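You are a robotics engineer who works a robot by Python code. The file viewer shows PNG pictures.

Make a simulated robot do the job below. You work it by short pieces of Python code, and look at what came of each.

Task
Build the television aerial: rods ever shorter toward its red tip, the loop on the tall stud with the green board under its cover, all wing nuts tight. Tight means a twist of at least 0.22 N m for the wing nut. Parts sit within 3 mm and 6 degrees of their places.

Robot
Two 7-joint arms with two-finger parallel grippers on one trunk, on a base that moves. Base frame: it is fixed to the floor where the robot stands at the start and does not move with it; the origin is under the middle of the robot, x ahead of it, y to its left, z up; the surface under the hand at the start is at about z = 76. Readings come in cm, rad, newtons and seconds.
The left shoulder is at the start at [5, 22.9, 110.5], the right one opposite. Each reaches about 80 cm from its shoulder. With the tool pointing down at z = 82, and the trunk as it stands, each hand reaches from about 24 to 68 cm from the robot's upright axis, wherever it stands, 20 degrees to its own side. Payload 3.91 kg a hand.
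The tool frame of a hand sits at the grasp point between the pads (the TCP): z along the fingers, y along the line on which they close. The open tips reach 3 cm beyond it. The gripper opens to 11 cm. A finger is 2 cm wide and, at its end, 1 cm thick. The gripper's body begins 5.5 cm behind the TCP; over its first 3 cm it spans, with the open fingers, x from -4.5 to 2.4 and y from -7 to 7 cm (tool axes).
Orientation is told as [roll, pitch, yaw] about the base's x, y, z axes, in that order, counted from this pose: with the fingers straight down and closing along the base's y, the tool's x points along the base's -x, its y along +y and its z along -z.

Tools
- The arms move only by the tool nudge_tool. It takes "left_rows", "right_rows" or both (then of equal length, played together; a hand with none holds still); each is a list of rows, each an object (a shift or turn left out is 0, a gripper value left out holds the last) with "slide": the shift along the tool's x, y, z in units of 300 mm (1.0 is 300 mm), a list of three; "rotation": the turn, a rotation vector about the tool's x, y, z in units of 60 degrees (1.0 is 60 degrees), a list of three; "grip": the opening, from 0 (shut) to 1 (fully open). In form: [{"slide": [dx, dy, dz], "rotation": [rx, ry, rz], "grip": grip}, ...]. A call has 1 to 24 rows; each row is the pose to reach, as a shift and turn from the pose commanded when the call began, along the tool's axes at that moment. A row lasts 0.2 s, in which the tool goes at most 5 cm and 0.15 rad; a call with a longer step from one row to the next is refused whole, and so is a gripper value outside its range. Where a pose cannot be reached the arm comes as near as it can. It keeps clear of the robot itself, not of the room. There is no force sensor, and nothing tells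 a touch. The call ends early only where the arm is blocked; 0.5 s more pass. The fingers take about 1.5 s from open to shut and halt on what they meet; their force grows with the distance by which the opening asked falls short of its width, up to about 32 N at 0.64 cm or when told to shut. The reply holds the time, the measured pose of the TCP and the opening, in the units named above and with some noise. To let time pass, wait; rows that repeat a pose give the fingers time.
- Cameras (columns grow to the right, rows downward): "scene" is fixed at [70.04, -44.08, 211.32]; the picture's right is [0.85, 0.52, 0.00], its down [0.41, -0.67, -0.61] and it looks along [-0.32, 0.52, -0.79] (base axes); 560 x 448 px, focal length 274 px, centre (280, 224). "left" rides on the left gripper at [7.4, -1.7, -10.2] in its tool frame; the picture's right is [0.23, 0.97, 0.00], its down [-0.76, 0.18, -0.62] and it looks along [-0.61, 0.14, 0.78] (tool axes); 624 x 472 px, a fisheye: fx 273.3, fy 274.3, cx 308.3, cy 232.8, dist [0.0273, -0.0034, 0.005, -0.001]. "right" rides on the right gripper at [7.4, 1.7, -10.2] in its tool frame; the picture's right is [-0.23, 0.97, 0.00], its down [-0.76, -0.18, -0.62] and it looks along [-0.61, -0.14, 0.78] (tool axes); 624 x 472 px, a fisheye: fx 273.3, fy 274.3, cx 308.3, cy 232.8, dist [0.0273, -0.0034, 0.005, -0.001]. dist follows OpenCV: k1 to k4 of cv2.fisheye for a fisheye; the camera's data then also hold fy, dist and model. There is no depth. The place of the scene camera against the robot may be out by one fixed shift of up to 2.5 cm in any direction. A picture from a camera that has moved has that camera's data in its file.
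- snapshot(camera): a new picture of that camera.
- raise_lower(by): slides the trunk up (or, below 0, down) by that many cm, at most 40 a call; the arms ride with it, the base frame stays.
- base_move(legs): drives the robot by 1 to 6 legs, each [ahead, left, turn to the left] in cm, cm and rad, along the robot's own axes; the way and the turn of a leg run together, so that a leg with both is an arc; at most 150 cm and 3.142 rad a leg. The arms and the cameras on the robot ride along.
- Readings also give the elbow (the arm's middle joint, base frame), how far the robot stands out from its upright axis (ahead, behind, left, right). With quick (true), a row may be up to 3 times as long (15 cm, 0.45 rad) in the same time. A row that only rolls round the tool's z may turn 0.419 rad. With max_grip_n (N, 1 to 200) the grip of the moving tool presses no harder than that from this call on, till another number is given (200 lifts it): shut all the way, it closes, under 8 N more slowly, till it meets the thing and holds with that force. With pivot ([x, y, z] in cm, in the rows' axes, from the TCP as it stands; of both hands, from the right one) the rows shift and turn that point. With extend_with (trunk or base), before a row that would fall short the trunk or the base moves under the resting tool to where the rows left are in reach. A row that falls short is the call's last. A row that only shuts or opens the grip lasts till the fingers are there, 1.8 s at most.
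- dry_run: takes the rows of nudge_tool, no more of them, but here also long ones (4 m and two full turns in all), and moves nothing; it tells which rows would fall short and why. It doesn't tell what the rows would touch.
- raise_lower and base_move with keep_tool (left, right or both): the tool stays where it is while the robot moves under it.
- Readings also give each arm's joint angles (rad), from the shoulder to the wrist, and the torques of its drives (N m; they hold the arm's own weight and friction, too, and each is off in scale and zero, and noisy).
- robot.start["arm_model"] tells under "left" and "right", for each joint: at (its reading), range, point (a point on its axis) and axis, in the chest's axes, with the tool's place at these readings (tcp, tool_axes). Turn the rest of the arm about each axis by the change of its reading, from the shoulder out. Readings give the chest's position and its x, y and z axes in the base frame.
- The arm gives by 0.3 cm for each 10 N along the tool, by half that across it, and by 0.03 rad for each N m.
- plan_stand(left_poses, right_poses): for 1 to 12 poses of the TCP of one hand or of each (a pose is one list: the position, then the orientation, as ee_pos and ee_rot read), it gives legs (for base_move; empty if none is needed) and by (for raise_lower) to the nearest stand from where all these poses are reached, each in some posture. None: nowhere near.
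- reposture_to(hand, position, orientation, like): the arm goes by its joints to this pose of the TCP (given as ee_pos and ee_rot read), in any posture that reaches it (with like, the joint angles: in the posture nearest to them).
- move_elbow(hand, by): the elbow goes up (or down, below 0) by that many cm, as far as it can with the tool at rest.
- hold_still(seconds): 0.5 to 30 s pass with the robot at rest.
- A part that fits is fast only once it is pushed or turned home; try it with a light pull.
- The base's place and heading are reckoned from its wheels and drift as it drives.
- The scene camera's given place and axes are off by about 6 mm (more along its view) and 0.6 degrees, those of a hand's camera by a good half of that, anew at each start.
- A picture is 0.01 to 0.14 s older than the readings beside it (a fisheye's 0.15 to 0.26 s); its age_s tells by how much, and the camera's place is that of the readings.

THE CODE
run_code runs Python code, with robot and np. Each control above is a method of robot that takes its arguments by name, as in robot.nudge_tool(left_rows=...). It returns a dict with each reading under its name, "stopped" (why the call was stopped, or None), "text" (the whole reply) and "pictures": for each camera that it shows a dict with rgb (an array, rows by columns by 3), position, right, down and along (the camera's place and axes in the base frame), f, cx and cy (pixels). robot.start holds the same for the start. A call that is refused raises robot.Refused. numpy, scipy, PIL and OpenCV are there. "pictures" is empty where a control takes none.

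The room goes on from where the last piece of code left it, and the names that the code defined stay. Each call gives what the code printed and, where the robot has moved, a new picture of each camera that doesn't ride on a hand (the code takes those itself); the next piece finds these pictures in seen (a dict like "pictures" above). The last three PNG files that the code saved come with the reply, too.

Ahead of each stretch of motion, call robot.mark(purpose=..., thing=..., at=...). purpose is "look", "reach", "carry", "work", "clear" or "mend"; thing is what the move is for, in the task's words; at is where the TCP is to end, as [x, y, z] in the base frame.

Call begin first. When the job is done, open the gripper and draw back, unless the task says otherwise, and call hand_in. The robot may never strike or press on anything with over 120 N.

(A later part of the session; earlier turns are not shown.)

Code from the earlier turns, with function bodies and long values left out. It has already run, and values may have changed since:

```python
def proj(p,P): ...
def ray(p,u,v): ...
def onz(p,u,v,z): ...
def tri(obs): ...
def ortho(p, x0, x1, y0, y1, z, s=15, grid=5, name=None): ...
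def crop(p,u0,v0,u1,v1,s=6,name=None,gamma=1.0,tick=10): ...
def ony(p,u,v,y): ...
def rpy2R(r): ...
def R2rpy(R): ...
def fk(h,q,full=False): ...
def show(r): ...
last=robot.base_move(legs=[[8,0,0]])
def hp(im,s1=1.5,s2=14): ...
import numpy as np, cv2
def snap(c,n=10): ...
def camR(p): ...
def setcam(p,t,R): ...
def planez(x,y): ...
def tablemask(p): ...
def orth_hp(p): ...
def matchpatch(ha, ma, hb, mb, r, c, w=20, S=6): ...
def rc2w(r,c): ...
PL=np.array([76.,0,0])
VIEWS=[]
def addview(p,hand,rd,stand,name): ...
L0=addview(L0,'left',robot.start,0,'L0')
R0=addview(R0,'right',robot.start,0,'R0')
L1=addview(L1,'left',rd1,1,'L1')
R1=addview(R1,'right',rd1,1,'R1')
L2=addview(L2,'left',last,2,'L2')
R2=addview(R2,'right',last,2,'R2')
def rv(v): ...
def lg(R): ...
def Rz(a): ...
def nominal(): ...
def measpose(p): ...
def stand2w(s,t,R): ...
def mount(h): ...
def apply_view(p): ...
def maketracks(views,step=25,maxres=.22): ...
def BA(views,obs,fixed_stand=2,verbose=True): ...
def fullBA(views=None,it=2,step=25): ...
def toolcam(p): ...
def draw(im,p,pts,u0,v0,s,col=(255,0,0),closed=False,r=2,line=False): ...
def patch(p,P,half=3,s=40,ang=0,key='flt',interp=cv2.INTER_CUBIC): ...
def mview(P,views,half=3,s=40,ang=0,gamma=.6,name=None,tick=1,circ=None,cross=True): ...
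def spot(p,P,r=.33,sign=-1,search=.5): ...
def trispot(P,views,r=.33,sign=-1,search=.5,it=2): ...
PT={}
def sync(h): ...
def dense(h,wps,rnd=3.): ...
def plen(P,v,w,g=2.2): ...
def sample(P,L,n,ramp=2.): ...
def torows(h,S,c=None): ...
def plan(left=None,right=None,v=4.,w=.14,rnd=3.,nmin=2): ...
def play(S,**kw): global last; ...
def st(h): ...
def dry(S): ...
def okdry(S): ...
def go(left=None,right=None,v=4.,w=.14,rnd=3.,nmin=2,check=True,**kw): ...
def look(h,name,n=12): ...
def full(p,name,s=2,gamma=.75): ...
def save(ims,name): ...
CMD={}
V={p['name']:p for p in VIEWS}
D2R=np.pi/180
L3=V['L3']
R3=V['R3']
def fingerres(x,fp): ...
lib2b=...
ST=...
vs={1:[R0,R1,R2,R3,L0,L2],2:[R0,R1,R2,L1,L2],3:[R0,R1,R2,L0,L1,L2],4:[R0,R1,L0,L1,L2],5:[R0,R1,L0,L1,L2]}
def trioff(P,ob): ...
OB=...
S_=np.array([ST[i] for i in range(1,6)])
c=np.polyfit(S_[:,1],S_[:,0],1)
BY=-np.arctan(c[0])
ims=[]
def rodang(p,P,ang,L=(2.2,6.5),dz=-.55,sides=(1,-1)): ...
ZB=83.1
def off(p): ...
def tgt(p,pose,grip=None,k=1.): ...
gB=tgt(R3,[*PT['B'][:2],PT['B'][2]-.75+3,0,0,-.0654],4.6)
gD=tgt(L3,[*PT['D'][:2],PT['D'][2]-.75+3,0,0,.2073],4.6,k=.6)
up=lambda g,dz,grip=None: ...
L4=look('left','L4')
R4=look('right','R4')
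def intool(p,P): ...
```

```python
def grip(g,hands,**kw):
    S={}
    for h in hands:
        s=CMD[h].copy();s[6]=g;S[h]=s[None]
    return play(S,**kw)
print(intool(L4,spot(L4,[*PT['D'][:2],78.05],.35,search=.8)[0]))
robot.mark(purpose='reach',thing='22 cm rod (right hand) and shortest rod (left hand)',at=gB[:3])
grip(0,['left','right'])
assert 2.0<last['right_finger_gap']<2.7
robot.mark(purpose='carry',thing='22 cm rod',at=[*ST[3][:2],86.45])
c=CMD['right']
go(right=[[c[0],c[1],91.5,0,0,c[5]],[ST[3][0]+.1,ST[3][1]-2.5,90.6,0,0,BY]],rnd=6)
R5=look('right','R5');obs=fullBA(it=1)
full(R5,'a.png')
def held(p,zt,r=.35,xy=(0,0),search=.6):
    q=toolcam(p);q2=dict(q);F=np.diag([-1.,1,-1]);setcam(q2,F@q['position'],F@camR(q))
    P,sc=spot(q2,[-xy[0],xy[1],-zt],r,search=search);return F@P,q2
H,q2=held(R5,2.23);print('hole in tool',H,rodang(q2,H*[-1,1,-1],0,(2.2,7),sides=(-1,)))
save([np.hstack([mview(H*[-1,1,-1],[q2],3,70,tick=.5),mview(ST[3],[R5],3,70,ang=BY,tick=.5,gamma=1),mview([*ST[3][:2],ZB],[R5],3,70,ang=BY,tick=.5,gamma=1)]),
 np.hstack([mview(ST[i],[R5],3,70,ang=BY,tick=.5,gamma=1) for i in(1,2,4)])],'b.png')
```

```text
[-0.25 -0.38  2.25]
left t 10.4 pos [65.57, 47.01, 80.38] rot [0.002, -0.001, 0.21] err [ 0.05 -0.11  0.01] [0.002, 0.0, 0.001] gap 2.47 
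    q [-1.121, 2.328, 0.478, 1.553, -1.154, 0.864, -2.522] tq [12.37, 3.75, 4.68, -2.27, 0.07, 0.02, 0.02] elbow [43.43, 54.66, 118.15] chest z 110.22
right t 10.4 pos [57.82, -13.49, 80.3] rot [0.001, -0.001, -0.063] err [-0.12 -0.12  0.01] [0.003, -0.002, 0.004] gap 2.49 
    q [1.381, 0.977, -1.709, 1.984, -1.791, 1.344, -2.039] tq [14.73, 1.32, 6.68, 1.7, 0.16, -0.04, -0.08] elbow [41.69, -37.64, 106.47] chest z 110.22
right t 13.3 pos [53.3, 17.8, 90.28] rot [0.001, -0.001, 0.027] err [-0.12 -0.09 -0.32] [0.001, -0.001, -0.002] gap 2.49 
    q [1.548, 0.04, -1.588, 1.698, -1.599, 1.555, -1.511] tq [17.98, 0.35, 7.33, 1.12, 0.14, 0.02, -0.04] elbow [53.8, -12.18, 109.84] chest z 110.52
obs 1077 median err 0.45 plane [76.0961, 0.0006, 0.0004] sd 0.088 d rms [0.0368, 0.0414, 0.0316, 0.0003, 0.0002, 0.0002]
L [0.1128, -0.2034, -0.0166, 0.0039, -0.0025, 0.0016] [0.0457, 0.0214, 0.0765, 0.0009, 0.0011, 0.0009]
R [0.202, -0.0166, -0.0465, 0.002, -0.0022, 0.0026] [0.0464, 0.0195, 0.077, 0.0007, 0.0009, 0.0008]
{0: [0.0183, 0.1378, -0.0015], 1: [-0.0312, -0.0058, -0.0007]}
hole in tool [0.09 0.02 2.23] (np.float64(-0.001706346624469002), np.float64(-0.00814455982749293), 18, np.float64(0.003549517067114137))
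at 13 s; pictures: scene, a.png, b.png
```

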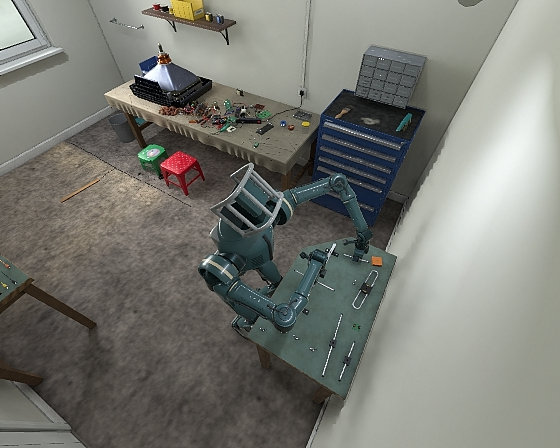

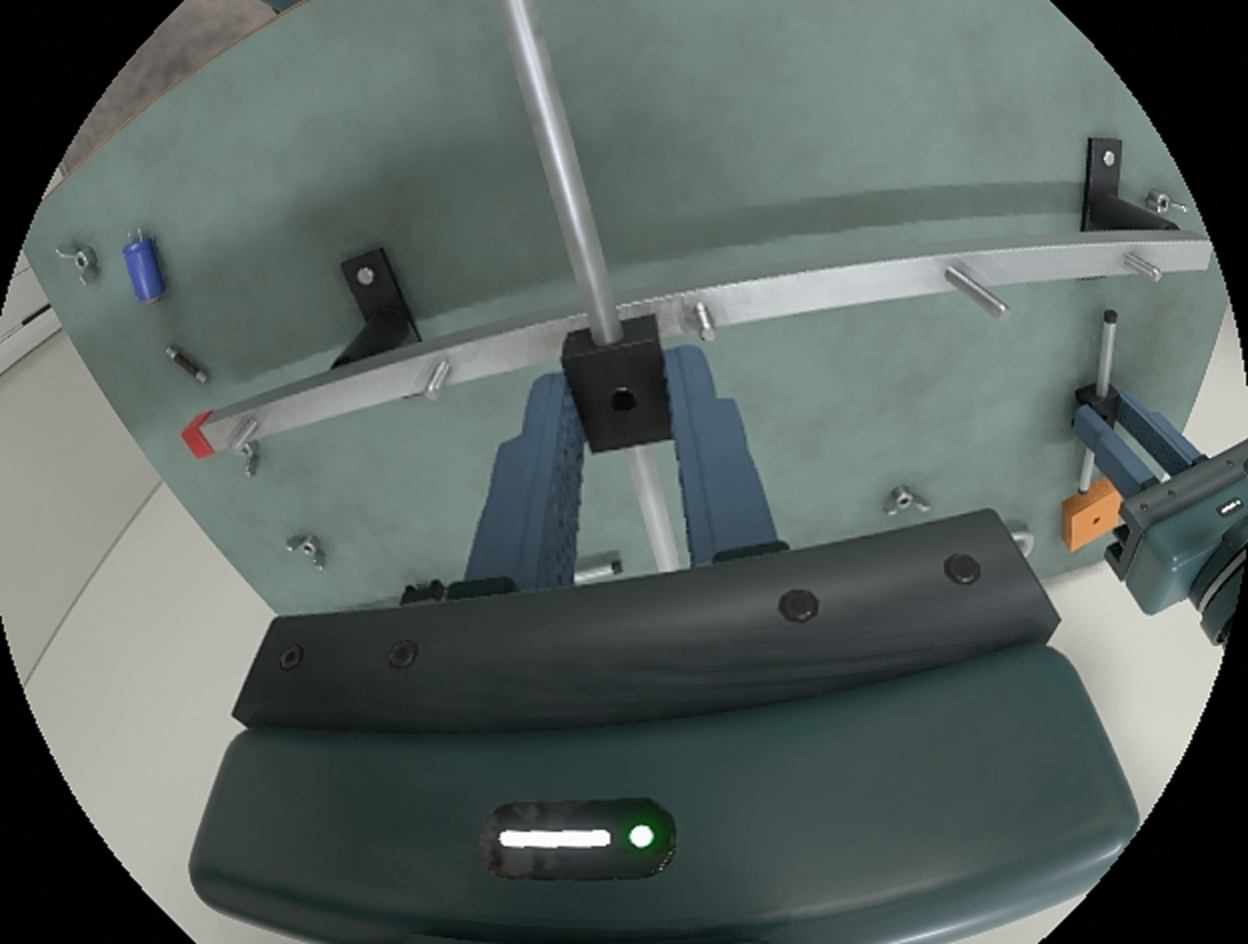

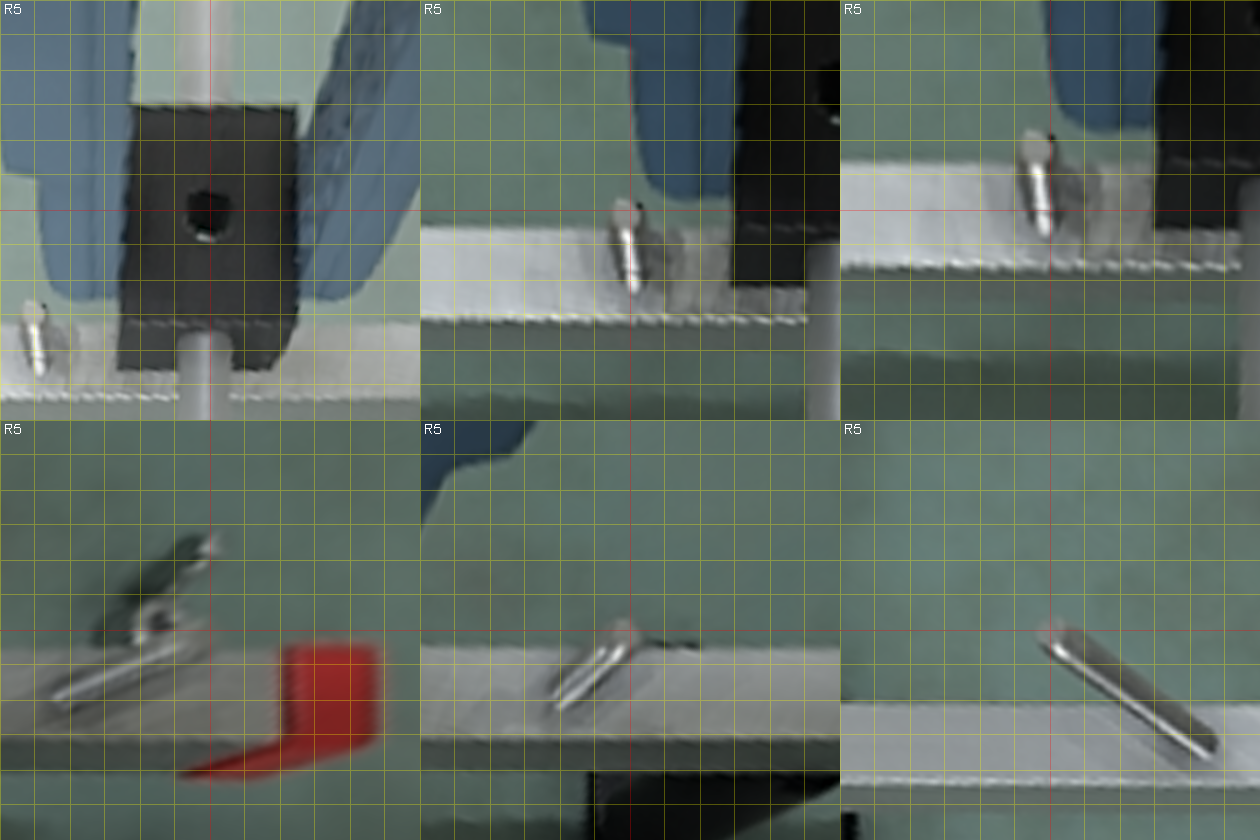

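```python
save([mview(ST[3],[R5,R1,R2,R0,L1],.8,150,tick=.2,gamma=1,circ=[.21]),mview(ST[2],[R5,R1,R2,R0,L1],.8,150,tick=.2,gamma=1,circ=[.21]),mview(ST[4],[R5,R1,L2,R0,L1],.8,150,tick=.2,gamma=1,circ=[.21]),mview(ST[1],[R5,R1,R2,R0,R3],.8,150,tick=.2,gamma=1,circ=[.21]),mview(ST[5],[R5,R1,L2,R0,L1],.8,150,tick=.2,gamma=1,circ=[.21])],'a.png')
print(R5['T'],off(R5).round(3).tolist(),R5['d'].round(4).tolist())
for p in VIEWS:
    P,Rt=fk(p['hand'],p['q']);print(p['name'],P+p['chest']-p['meas'][0],np.round(lg(Rt@p['meas'][1].T),4).tolist(),p['chest'],np.round(p['d'],3).tolist())
```

```text
[53.38 17.67 90.34] [-0.05, -0.212, -0.26, 0.001, -0.001, -0.001] [0.0314, -0.0739, 0.0149, 0.0001, -0.0003, 0.0004]
L0 [0.09 0.07 0.01] [0.0011, 0.0014, 0.0008] [  0.08   0.09 110.44] [0.02, -0.004, 0.047, -0.0, -0.0, 0.0]
R0 [ 0.03  0.16 -0.01] [0.0008, -0.0011, -0.0002] [  0.08   0.09 110.44] [-0.02, 0.008, 0.036, -0.0, 0.0, -0.0]
L1 [-0.12 -0.03 -0.06] [0.0014, 0.0008, 0.0008] [ 14.     9.77 110.48] [0.034, -0.003, -0.003, -0.0, 0.0, 0.0]
R1 [-0.16  0.04 -0.05] [0.0005, -0.0012, 0.0006] [ 14.     9.77 110.48] [-0.034, 0.003, -0.005, -0.0, 0.0, -0.0]
L2 [-0.08 -0.09 -0.02] [0.0007, 0.0004, -0.0013] [ 17.82   9.76 110.46] [0.012, 0.029, 0.022, -0.0, -0.0, -0.0]
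R2 [-0.06 -0.1  -0.08] [0.001, -0.0012, -0.0003] [ 17.82   9.76 110.46] [0.009, 0.002, -0.055, 0.0, -0.0, -0.0]
L3 [ 0.03 -0.08  0.02] [0.0005, -0.0004, -0.001] [ 17.91   9.64 110.22] [0.004, 0.086, -0.011, 0.001, 0.0, -0.0]
R3 [-0.07 -0.2  -0.09] [-0.0005, 0.0007, 0.0015] [ 17.91   9.64 110.22] [-0.064, 0.001, -0.036, -0.0, 0.0, 0.0]
L4 [ 0.07 -0.19 -0.01] [0.0, -0.0008, -0.0005] [ 17.92   9.64 110.22] [-0.052, -0.068, -0.038, -0.001, -0.0, -0.0]
R4 [ 0.15 -0.17 -0.02] [0.0017, -0.0011, 0.0001] [ 17.92   9.64 110.22] [0.061, 0.019, 0.028, 0.0, -0.0, -0.0]
R5 [-0.11 -0.04 -0.05] [0.0002, -0.0025, -0.0002] [ 17.75   9.78 110.52] [0.031, -0.074, 0.015, 0.0, -0.0, 0.0]
at 13 s; pictures: a.png
```

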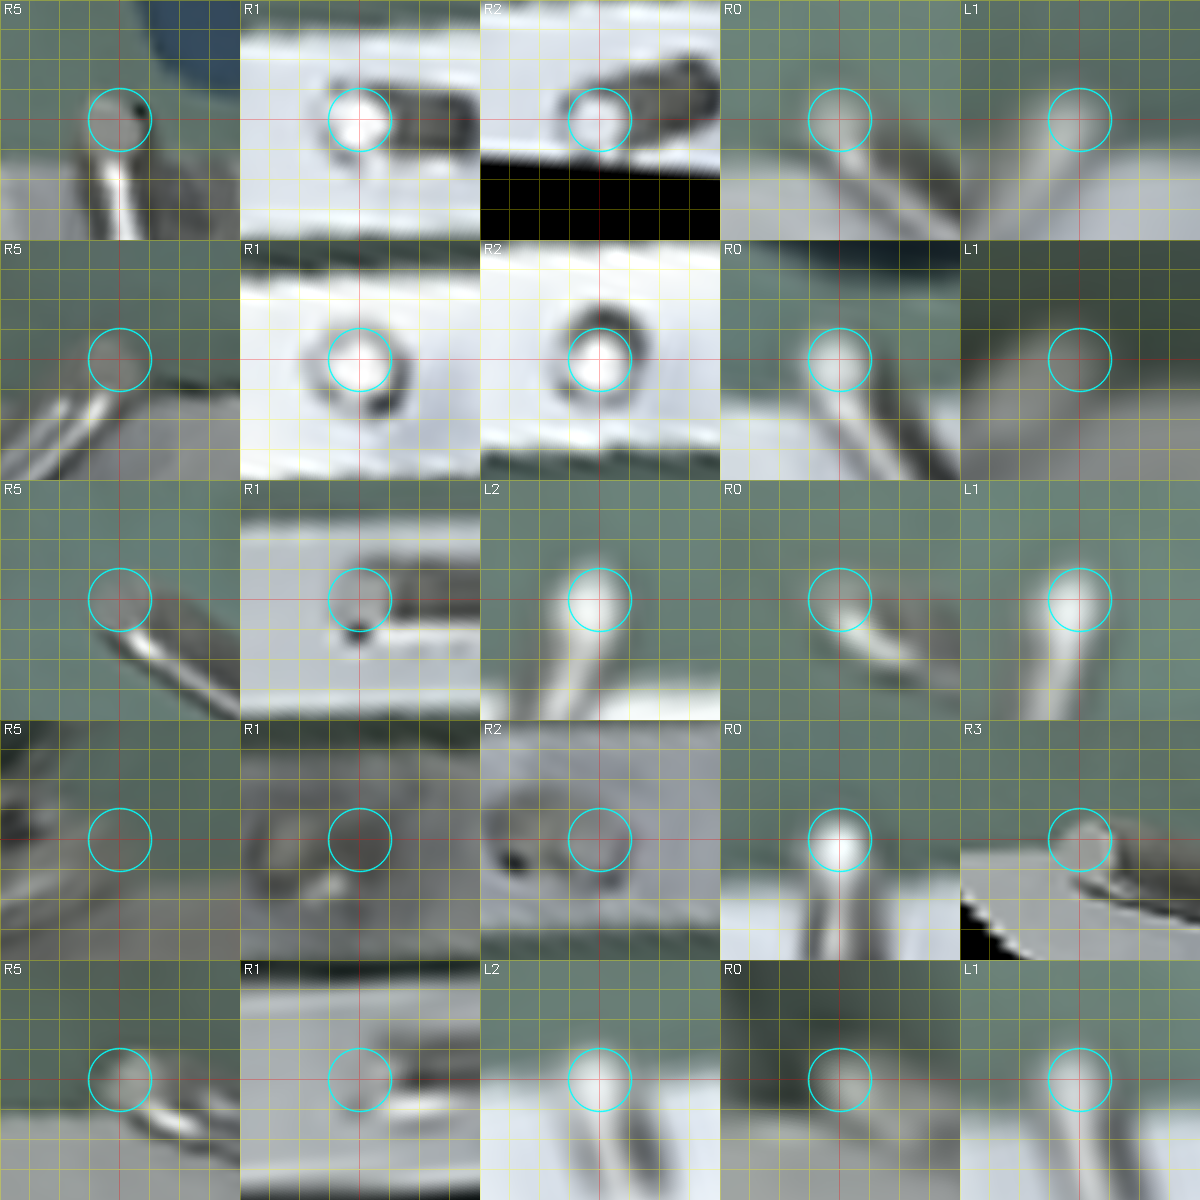

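```python
ST[3]=np.array([53.31,20.41,85.0]);ST[2]=np.array([53.57,10.95,85.0]);ST[4]=np.array([53.04,29.92,86.75]);ST[1]=np.array([53.82,.97,85.0]);ST[5]=np.array([52.78,39.34,85.02])
def placepose(P,H,rpy):
    return np.r_[np.array(P)-rpy2R(rpy)@H,rpy]
HB=H.copy()
g=tgt(R5,placepose([*ST[3][:2],85+.4+1.1],HB,[0,0,BY]))
go(right=[up(g,1.2),g],v=1.5,rnd=1.0)
R6=look('right','R6');obs=fullBA(it=1)
def holeworld(p,H): return p['T']+p['TR']@H
H,q2=held(R6,2.23);print(H,holeworld(R6,H)-ST[3],off(R6).round(3).tolist(),R2rpy(R6['TR']))
save([np.hstack([mview(ST[i],[R6],.8,150,tick=.2,gamma=1,circ=[.21]) for i in(2,4,5)]+[mview(ST[i],[R5],.8,150,tick=.2,gamma=1,circ=[.21]) for i in(2,4)]),crop(R6,200,120,520,260,s=4,gamma=.7,tick=20)],'a.png')
```

```text
right t 14.5 pos [53.25, 20.73, 88.85] rot [0.003, -0.001, 0.029] err [-0.2   0.13 -0.14] [0.004, -0.002, -0.001] gap 2.49 
    q [1.524, -0.054, -1.613, 1.593, -1.621, 1.532, -1.52] tq [17.15, 0.61, 7.34, 1.03, 0.1, -0.05, -0.04] elbow [53.69, -9.49, 108.86] chest z 110.52
obs 1221 median err 0.49 plane [76.0405, 0.0006, 0.0005] sd 0.086 d rms [0.0402, 0.0495, 0.0424, 0.0005, 0.0002, 0.0002]
L [0.0921, -0.1979, 0.012, 0.0037, -0.0022, 0.0018] [0.0451, 0.021, 0.0756, 0.0009, 0.0011, 0.0008]
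R [0.2001, -0.0302, -0.0399, 0.0026, -0.0022, 0.0026] [0.0455, 0.0187, 0.0763, 0.0007, 0.0009, 0.0008]
{0: [0.0038, 0.161, -0.0017], 1: [-0.0401, 0.0187, -0.0007]}
[0.09 0.04 2.23] [-0.04  0.33  1.68] [-0.093, 0.093, -0.077, 0.002, -0.002, -0.002] [ 0.   -0.    0.03]
at 15 s; pictures: scene, a.png
```

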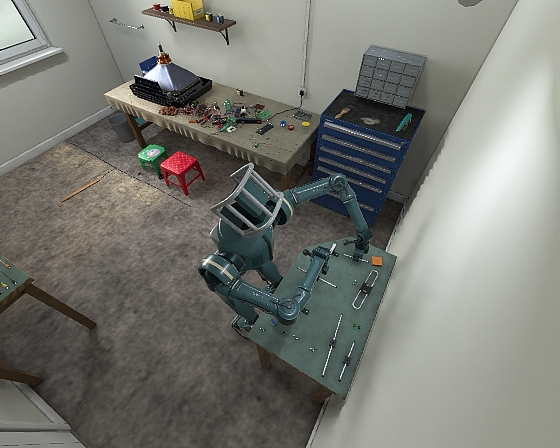

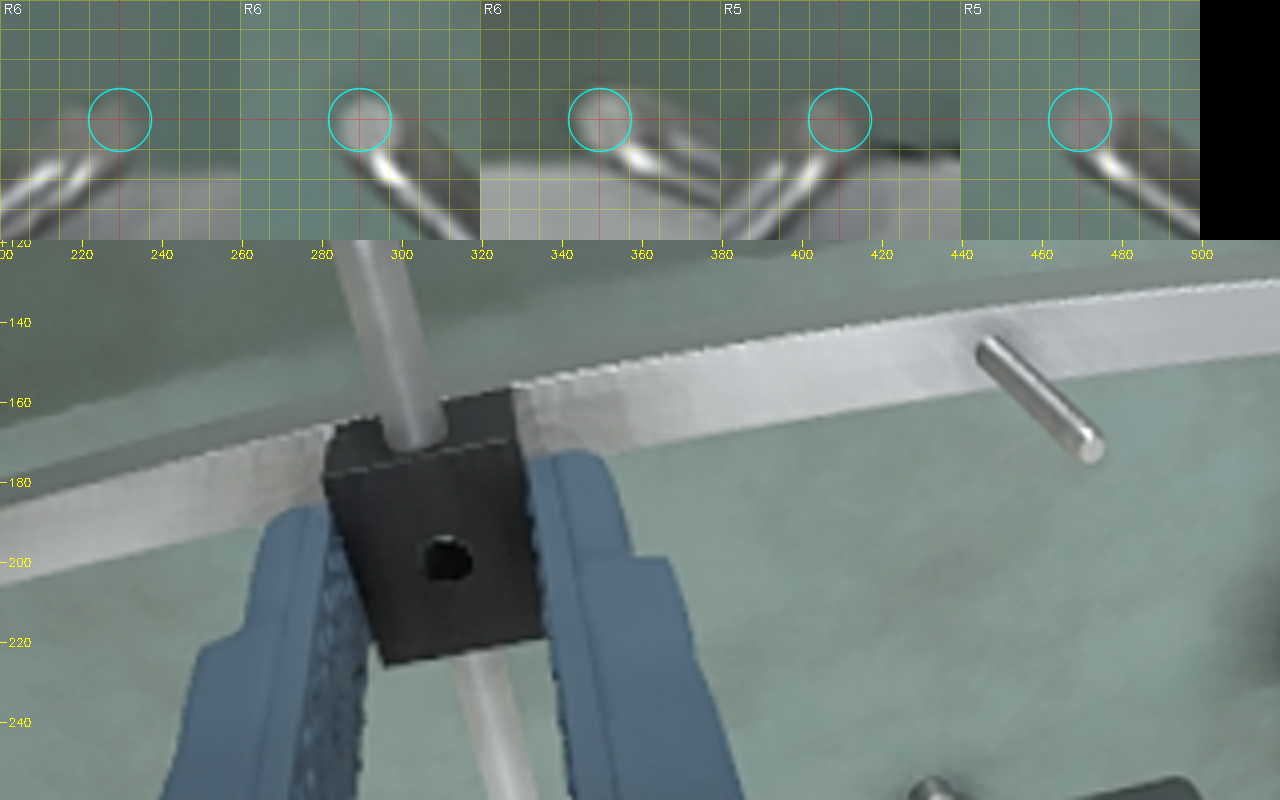

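```python
def rel(h,d,n=3,grip=None,**kw):
    d=np.r_[d,np.zeros(6-len(d))];c=CMD[h].copy();e=c.copy();e[:6]+=d
    if grip is not None:e[6]=grip
    t=np.arange(1,n+1)/n;t=t*t*(3-2*t) if n>2 else t
    return play({h:c+(e-c)*t[:,None]},**kw)
rel('right',[.04,-.29,-.35],3)
R7=look('right','R7');obs=fullBA(it=1)
H,q2=held(R7,2.23);print(H,holeworld(R7,H)-ST[3],off(R7).round(3).tolist(),R2rpy(R7['TR']))
save([np.hstack([mview(ST[i],[R7],.8,150,tick=.2,gamma=1,circ=[.21]) for i in(2,4,5)]+[mview(ST[i],[R5],.8,150,tick=.2,gamma=1,circ=[.21]) for i in(2,3,4)]),crop(R7,200,120,520,260,s=4,gamma=.7,tick=20)],'a.png')
```

```text
right t 15.4 pos [53.46, 20.24, 88.49] rot [0.001, -0.001, 0.029] err [-0.03 -0.07 -0.15] [0.002, -0.002, -0.001] gap 2.49 
    q [1.52, -0.044, -1.616, 1.602, -1.625, 1.529, -1.522] tq [16.85, 0.57, 7.13, 1.11, 0.11, -0.12, -0.14] elbow [53.8, -9.62, 109.09] chest z 110.52
obs 1362 median err 0.48 plane [76.065, 0.0006, 0.0003] sd 0.085 d rms [0.0405, 0.08, 0.0417, 0.0005, 0.0003, 0.0003]
L [0.1046, -0.2087, -0.0184, 0.0036, -0.0019, 0.0016] [0.0449, 0.0208, 0.0752, 0.0009, 0.0011, 0.0008]
R [0.2147, -0.0283, -0.0504, 0.0026, -0.0023, 0.0027] [0.0452, 0.0184, 0.076, 0.0006, 0.0008, 0.0008]
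{0: [0.01, 0.1256, -0.0013], 1: [-0.0391, -0.0152, -0.0006]}
[0.09 0.04 2.23] [0.05 0.09 1.33] [-0.042, 0.147, -0.085, 0.001, -0.003, -0.002] [ 0.   -0.    0.03]
at 15 s; pictures: scene, a.png
```

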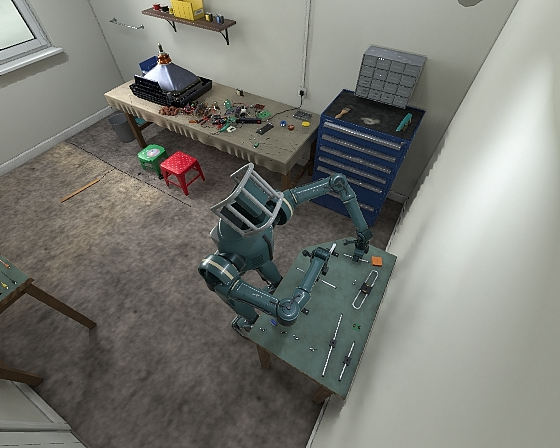

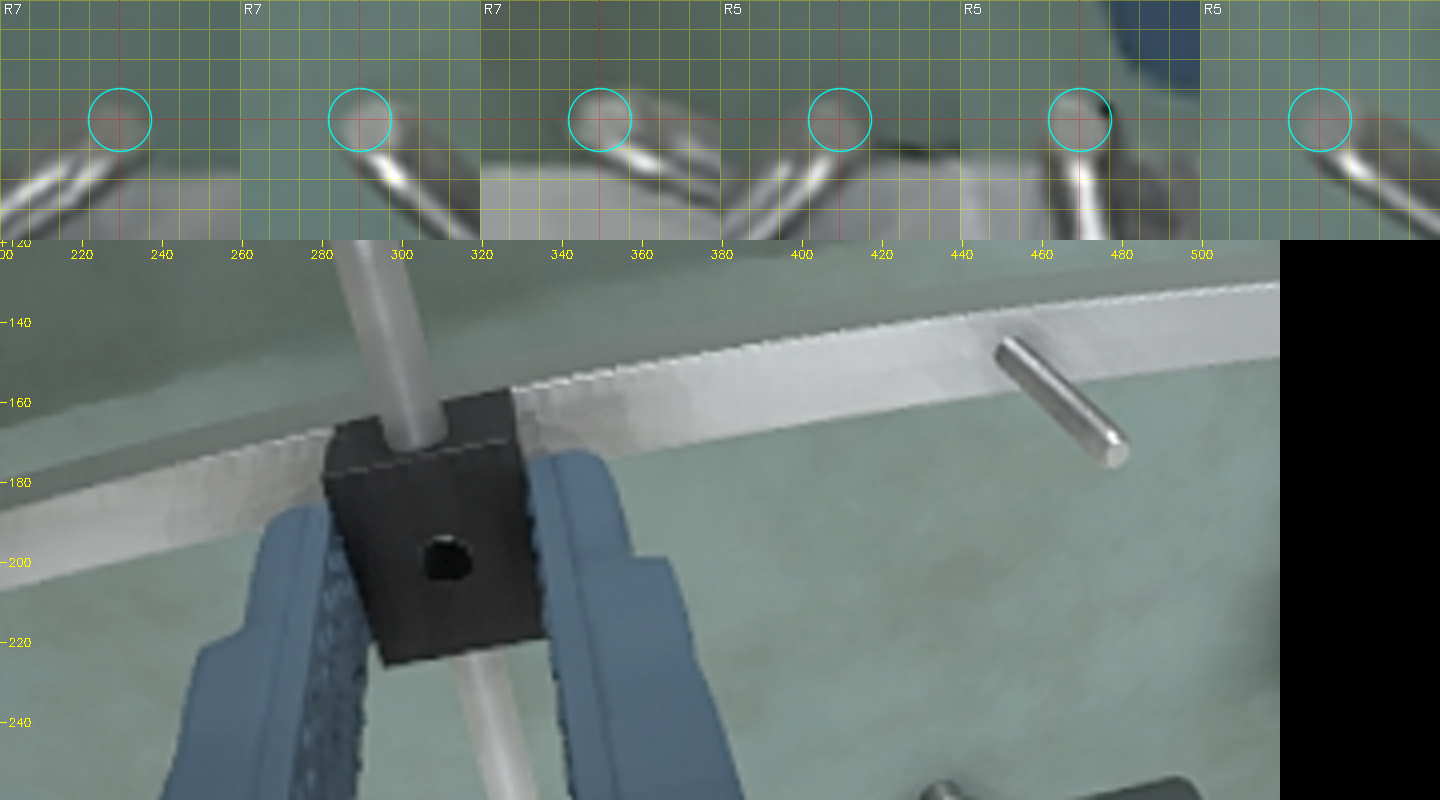

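```python
p=snap('right',12);print(p['age_s'],p['position'],R7['gt'])
def shift(a,b,box):
    u0,v0,u1,v1=box;f=lambda x:np.ascontiguousarray(x['flt'][v0:v1,u0:u1].mean(2).astype(np.float32))
    return cv2.phaseCorrelate(f(a),f(b),cv2.createHanningWindow((u1-u0,v1-v0),cv2.CV_32F))
print(shift(R7,p,(430,125,500,195)))
r=robot.snapshot(camera='right');a=r['pictures']['right']['rgb'].astype(float)
```

```text
0.205 [45.94 21.75 98.69] [45.94 21.75 98.69]
((0.014405398192629093, 0.025949955492784227), 0.9970622890985307)
at 15 s; pictures: none, as the robot has not moved
```

```python
last=robot.hold_still(seconds=.5);st('right')
R8=look('right','R8');print(shift(R7,R8,(430,125,500,195)))
VIEWS[:]=[p for p in VIEWS if p['name']!='R7']
obs=fullBA(it=1)
H,q2=held(R8,2.23);print(H,holeworld(R8,H)-ST[3],off(R8).round(3).tolist(),R2rpy(R8['TR']),R8['d'].round(3),R8['gt'])
save([np.hstack([mview(ST[i],[R8],.8,150,tick=.2,gamma=1,circ=[.21]) for i in(2,4,5)]+[mview(ST[i],[R5],.8,150,tick=.2,gamma=1,circ=[.21]) for i in(2,3,4)])],'a.png')
```

```text
right t 15.9 pos [53.47, 20.24, 88.47] rot [0.001, -0.001, 0.029] err [-0.02 -0.07 -0.17] [0.002, -0.002, -0.001] gap 2.49 
    q [1.52, -0.044, -1.616, 1.602, -1.625, 1.529, -1.522] tq [17.16, -0.32, 7.52, 1.04, 0.17, -0.01, -0.11] elbow [53.8, -9.62, 109.09] chest z 110.52
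((1.996760501065964, 0.022517785674885715), 0.8854185276561313)
obs 1364 median err 0.49 plane [76.0456, 0.0006, 0.0004] sd 0.085 d rms [0.0407, 0.0577, 0.041, 0.0005, 0.0002, 0.0004]
L [0.0952, -0.2036, 0.0004, 0.0036, -0.002, 0.0017] [0.0448, 0.0208, 0.0751, 0.0009, 0.0011, 0.0008]
R [0.2063, -0.0299, -0.0361, 0.0026, -0.0023, 0.0028] [0.0451, 0.0184, 0.0759, 0.0006, 0.0008, 0.0008]
{0: [0.0076, 0.1436, -0.0014], 1: [-0.0372, 0.0024, -0.0005]}
[0.09 0.03 2.23] [ 0.04 -0.04  1.3 ] [-0.055, 0.03, -0.106, 0.001, -0.002, -0.002] [ 0.   -0.    0.03] [-0.02  0.09  0.01 -0.   -0.   -0.  ] [45.95 21.75 98.68]
at 16 s; pictures: scene, a.png
```

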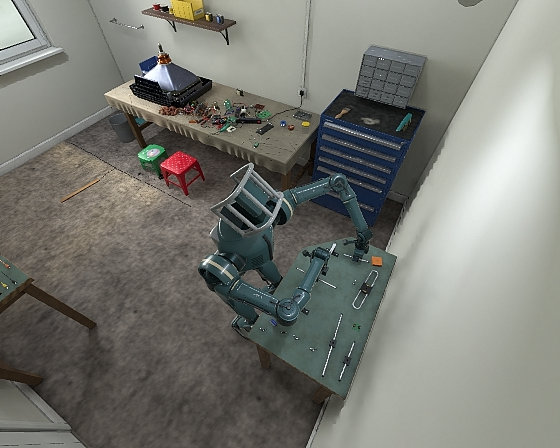

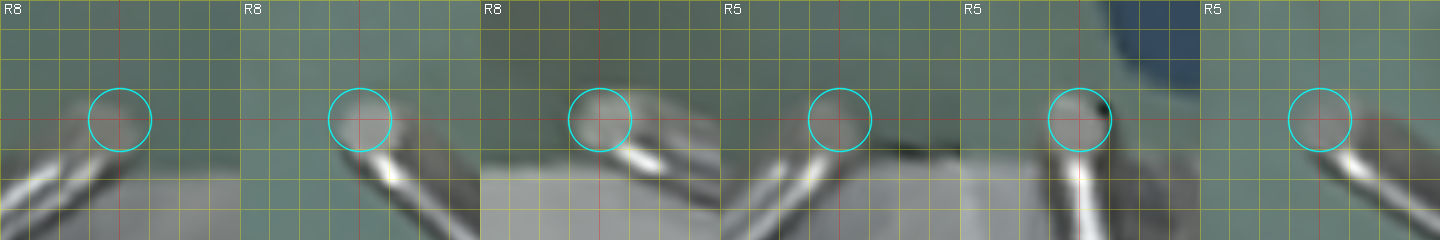

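```python
lib2c=lib2b.replace("(d/[.05,.05,.05,.0007,.0007,.0007]).ravel()","(d/[.06,.06,.06,.0008,.0008,.0008]/np.array([p.get('ps',1) for p in views])[:,None]).ravel()")
exec(lib2c)
for n in('L3','R3','L4','R4','R5','R6'): V[n]['ps']=2.5
def zerr(h): return last[h+'_ee_pos'][2]-CMD[h][2]
z0=zerr('right')
rel('right',[-.04,.03,-.8],3)
if zerr('right')-z0<.25:
    rel('right',[0,0,-1.35],4)
    last=robot.hold_still(seconds=.5);st('right')
R9=look('right','R9');obs=fullBA(it=1)
H,q2=held(R9,2.23);print(H,holeworld(R9,H)-ST[3],off(R9).round(3).tolist())
save([crop(R9,200,120,520,260,s=4,gamma=.7,tick=20),crop(R9,270,150,350,230,s=8,gamma=.6,tick=20)],'a.png')
```

```text
right t 17.0 pos [53.44, 20.33, 87.83] rot [0.003, -0.001, 0.029] err [-0.01 -0.01 -0.01] [0.004, -0.002, -0.001] gap 2.49 
    q [1.51, -0.044, -1.627, 1.602, -1.637, 1.517, -1.522] tq [17.01, 0.19, 7.25, 0.43, 0.18, 0.2, -0.13] elbow [53.94, -9.73, 108.48] chest z 110.52
right t 18.2 pos [53.37, 20.3, 86.54] rot [0.003, -0.001, 0.029] err [-0.08 -0.04  0.05] [0.004, -0.002, -0.001] gap 2.49 
    q [1.489, -0.045, -1.649, 1.595, -1.656, 1.497, -1.524] tq [16.07, -0.43, 6.3, 0.76, 0.12, -0.03, -0.04] elbow [53.53, -9.77, 107.98] chest z 110.53
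right t 18.7 pos [53.37, 20.3, 86.54] rot [0.001, -0.001, 0.029] err [-0.08 -0.04  0.05] [0.002, -0.002, -0.001] gap 2.49 
    q [1.489, -0.045, -1.649, 1.593, -1.656, 1.497, -1.524] tq [16.31, 0.18, 6.26, 1.05, 0.15, -0.01, -0.1] elbow [53.43, -9.9, 107.78] chest z 110.52
obs 1463 median err 0.49 plane [76.0465, 0.0003, 0.0001] sd 0.1 d rms [0.042, 0.062, 0.0472, 0.0008, 0.0006, 0.0006]
L [0.1066, -0.2217, -0.0511, 0.0033, -0.0011, 0.0009] [0.0473, 0.0257, 0.079, 0.0011, 0.0012, 0.0012]
R [0.2158, -0.0345, -0.0504, 0.0021, -0.0023, 0.0026] [0.0478, 0.0214, 0.0791, 0.0008, 0.0009, 0.0012]
{0: [-0.0008, 0.0921, -0.0007], 1: [-0.039, -0.0322, -0.0002]}
[ 0.06 -0.42  2.23] [ 0.01 -0.53 -0.69] [-0.083, -0.044, 0.048, 0.001, -0.003, -0.001]
at 19 s; pictures: scene, a.png
```

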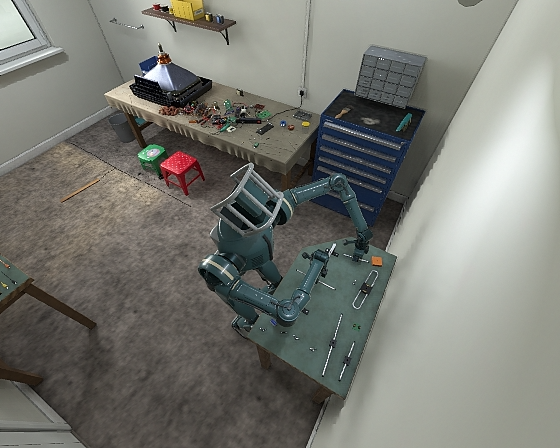

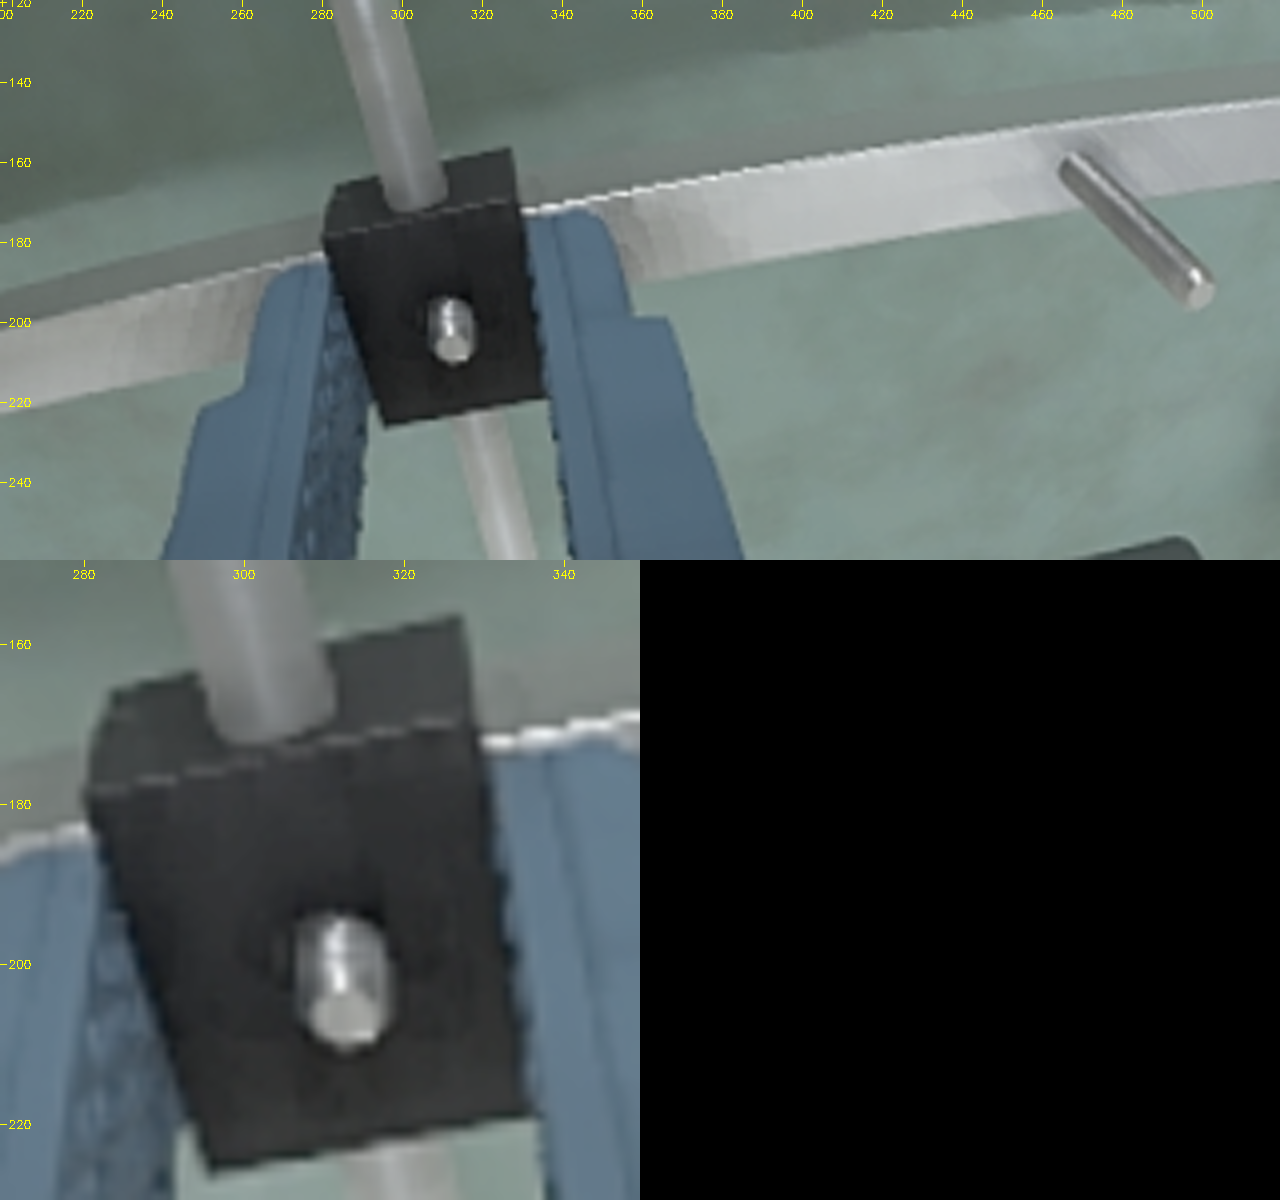

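```python
for n,vs in[('N1',[R0,R1,R2,L0,R5]),('N2',[R0,R1,R2,R3,R4]),('N3',[R0,R1,R2,L2,R5]),('N4',[R0,R1,R2,L1,L2,L3,L4,R5]),('N5',[R0,L1,L2,R5])]:
    PT[n],e=trispot(PT[n],vs,r=.28,search=.3);print(n,PT[n],e)
a=np.hstack([crop(L4,62,160,118,205,s=10,gamma=.8),crop(R4,385,140,441,205,s=10,gamma=.8)[:450]])
b=np.hstack([crop(R5,434,235,474,265,s=14,gamma=.8),crop(R5,135,260,175,290,s=14,gamma=.8)])
c=np.hstack([mview(PT['N2']+[0,0,dz],[R4],2,90,tick=.5,gamma=.8) for dz in(-.8,0,.8)])
save([a,b,c],'a.png')
save([mview(PT['N2']+[0,0,dz],[R0,R1,R2,R3,R4],2,60,tick=.5,gamma=.8) for dz in(.4,.8,1.2)],'b.png')
```

```text
N1 [ 42.85 -12.53  76.82] [[0.0, -0.0], [-0.01, -0.02], [-0.0, 0.01], [0.02, -0.01], [0.0, 0.02]]
N2 [58.23 -7.6  76.81] [[-0.03, 0.01], [-0.02, 0.02], [-0.03, 0.03], [-0.0, 0.0], [0.01, -0.01]]
N3 [67.12 -8.   76.84] [[-0.02, 0.04], [0.03, -0.01], [-0.01, -0.03], [0.05, -0.0], [-0.03, 0.01]]
N4 [70.77 32.78 76.83] [[-0.0, -0.0], [-0.0, -0.01], [-0.0, 0.01], [-0.0, 0.01], [-0.01, 0.02], [0.01, -0.01], [-0.0, -0.0], [-0.02, -0.02]]
N5 [51.93 49.09 76.83] [[-0.02, 0.0], [0.0, 0.0], [0.02, 0.0], [-0.01, -0.01]]
at 19 s; pictures: a.png, b.png
```

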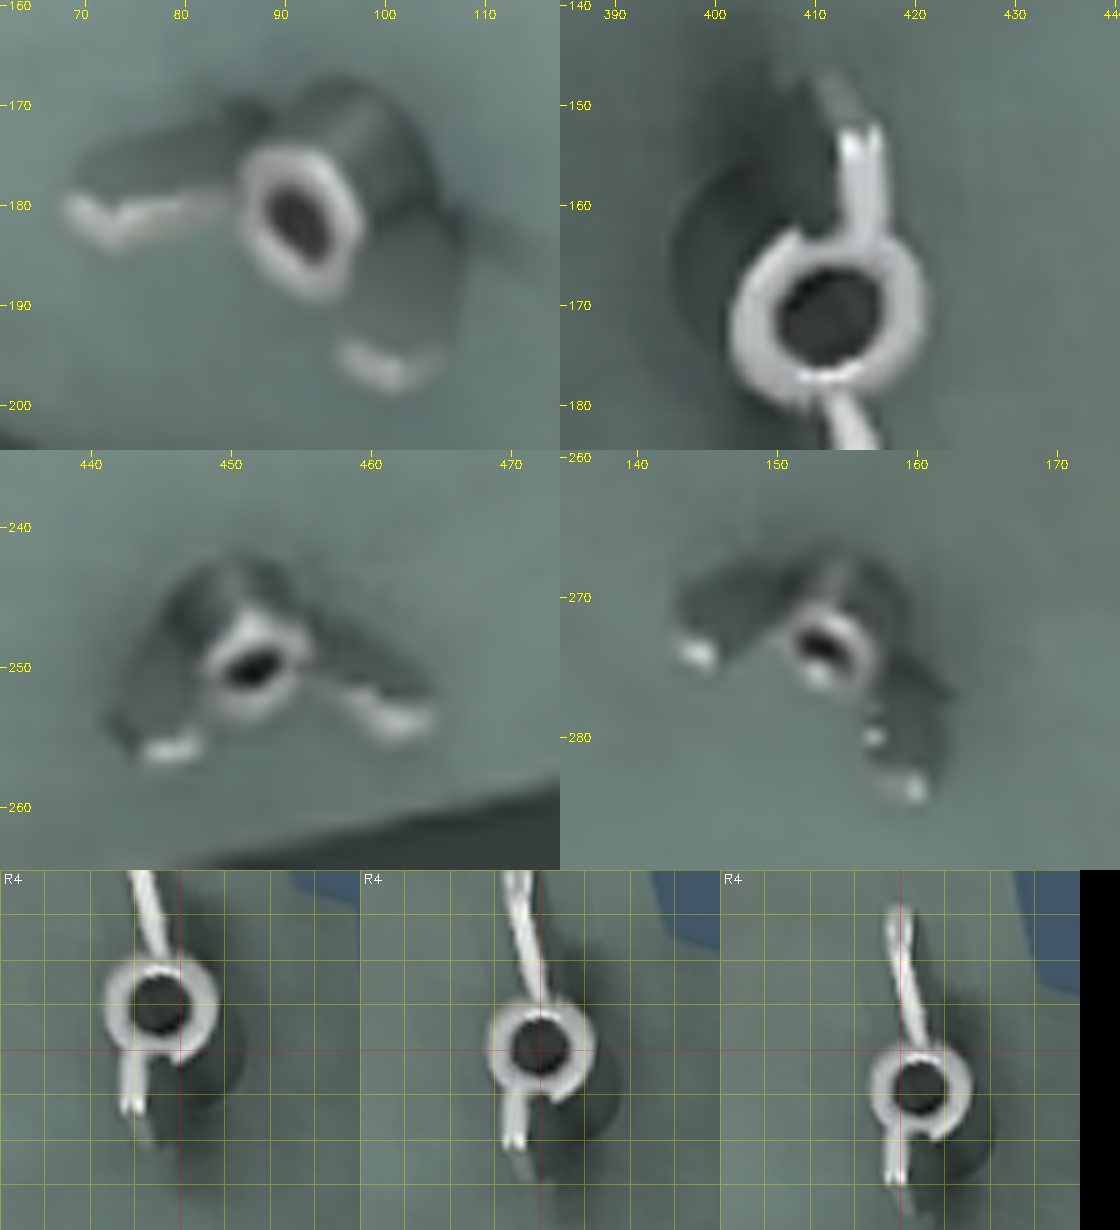

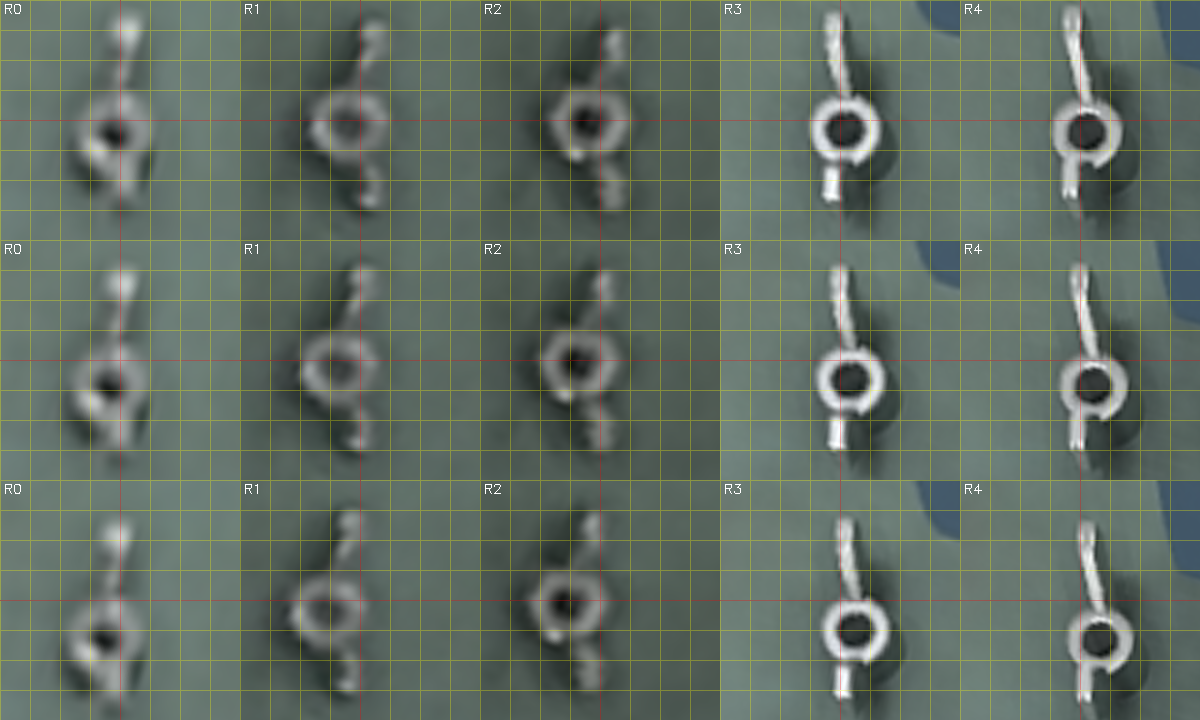

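```python
def go(left=None,right=None,v=4.,w=.14,rnd=3.,nmin=2,check=True,settle=0,pre=None,**kw):
    S=plan(left,right,v,w,rnd,nmin)
    if check: okdry(S)
    if settle: S={h:np.vstack([s]+[s[-1:]]*settle) for h,s in S.items()}
    return play(S,**kw)
def rel(h,d,n=3,grip=None,settle=0,**kw):
    d=np.r_[d,np.zeros(6-len(d))];c=CMD[h].copy();e=c.copy();e[:6]+=d
    if grip is not None:e[6]=grip
    t=np.arange(1,n+1)/n;t=t*t*(3-2*t) if n>2 else t
    t=np.r_[t,np.ones(settle)]
    return play({h:c+(e-c)*t[:,None]},**kw)
robot.mark(purpose='clear',thing='22 cm rod',at=[53.4,20.3,90])
grip(3.8,['right'])
robot.mark(purpose='reach',thing='wing nut',at=[*PT['N2'][:2],79.3])
c=CMD['right'];N=PT['N2']
go(right=[[c[0],c[1],91,0,0,c[5]],[N[0]+.3,N[1]+3,89.5,0,0,-.03],[N[0]+.05,N[1],82.5,0,0,-.03,3.4]],rnd=[2.5,5],settle=2)
R10=look('right','R10');obs=fullBA(it=1)
X,e=trispot(PT['N2'],[R0,R1,R2,R3,R4,R10],r=.31,search=.3);print(X,e,intool(R10,X),off(R10).round(3).tolist())
save([crop(R10,200,90,520,260,s=4,gamma=.7,tick=20),np.hstack([mview(X+[0,0,dz],[R10],2,100,tick=.5,gamma=.8) for dz in(-.8,0,.8)])],'a.png')
```

```text
right t 19.3 pos [53.35, 20.2, 86.43] rot [0.001, -0.001, 0.029] err [-0.1  -0.14 -0.06] [0.002, -0.002, -0.001] gap 3.78 
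    q [1.487, -0.047, -1.651, 1.593, -1.658, 1.497, -1.522] tq [16.97, 0.05, 7.51, 1.06, 0.16, 0.0, -0.1] elbow [53.43, -9.9, 107.78] chest z 110.52
right t 22.1 pos [58.23, -7.89, 82.44] rot [0.004, 0.002, -0.027] err [-0.05 -0.29 -0.06] [0.004, 0.002, 0.003] gap 3.45 
    q [1.44, 0.822, -1.705, 1.976, -1.744, 1.393, -1.939] tq [15.9, 1.25, 6.96, 1.94, 0.16, 0.02, -0.09] elbow [45.17, -34.15, 107.06] chest z 110.14
obs 1517 median err 0.49 plane [76.0639, 0.0003, 0.0] sd 0.094 d rms [0.0447, 0.058, 0.0432, 0.0008, 0.0006, 0.0006]
L [0.1081, -0.2194, -0.0534, 0.0034, -0.0011, 0.0012] [0.0472, 0.0251, 0.0789, 0.001, 0.0012, 0.0011]
R [0.2291, -0.0328, -0.0521, 0.0022, -0.0021, 0.0027] [0.0476, 0.0202, 0.0789, 0.0008, 0.0009, 0.0011]
{0: [-0.0004, 0.1017, -0.0008], 1: [-0.0392, -0.0288, -0.0002]}
[58.19 -7.59 76.84] [[-0.03, 0.01], [-0.01, 0.02], [-0.03, 0.03], [-0.01, -0.0], [0.0, -0.0], [0.01, -0.01]] [0.13 0.3  5.58] [0.044, -0.314, -0.077, 0.004, 0.002, 0.004]
at 22 s; pictures: scene, a.png
```

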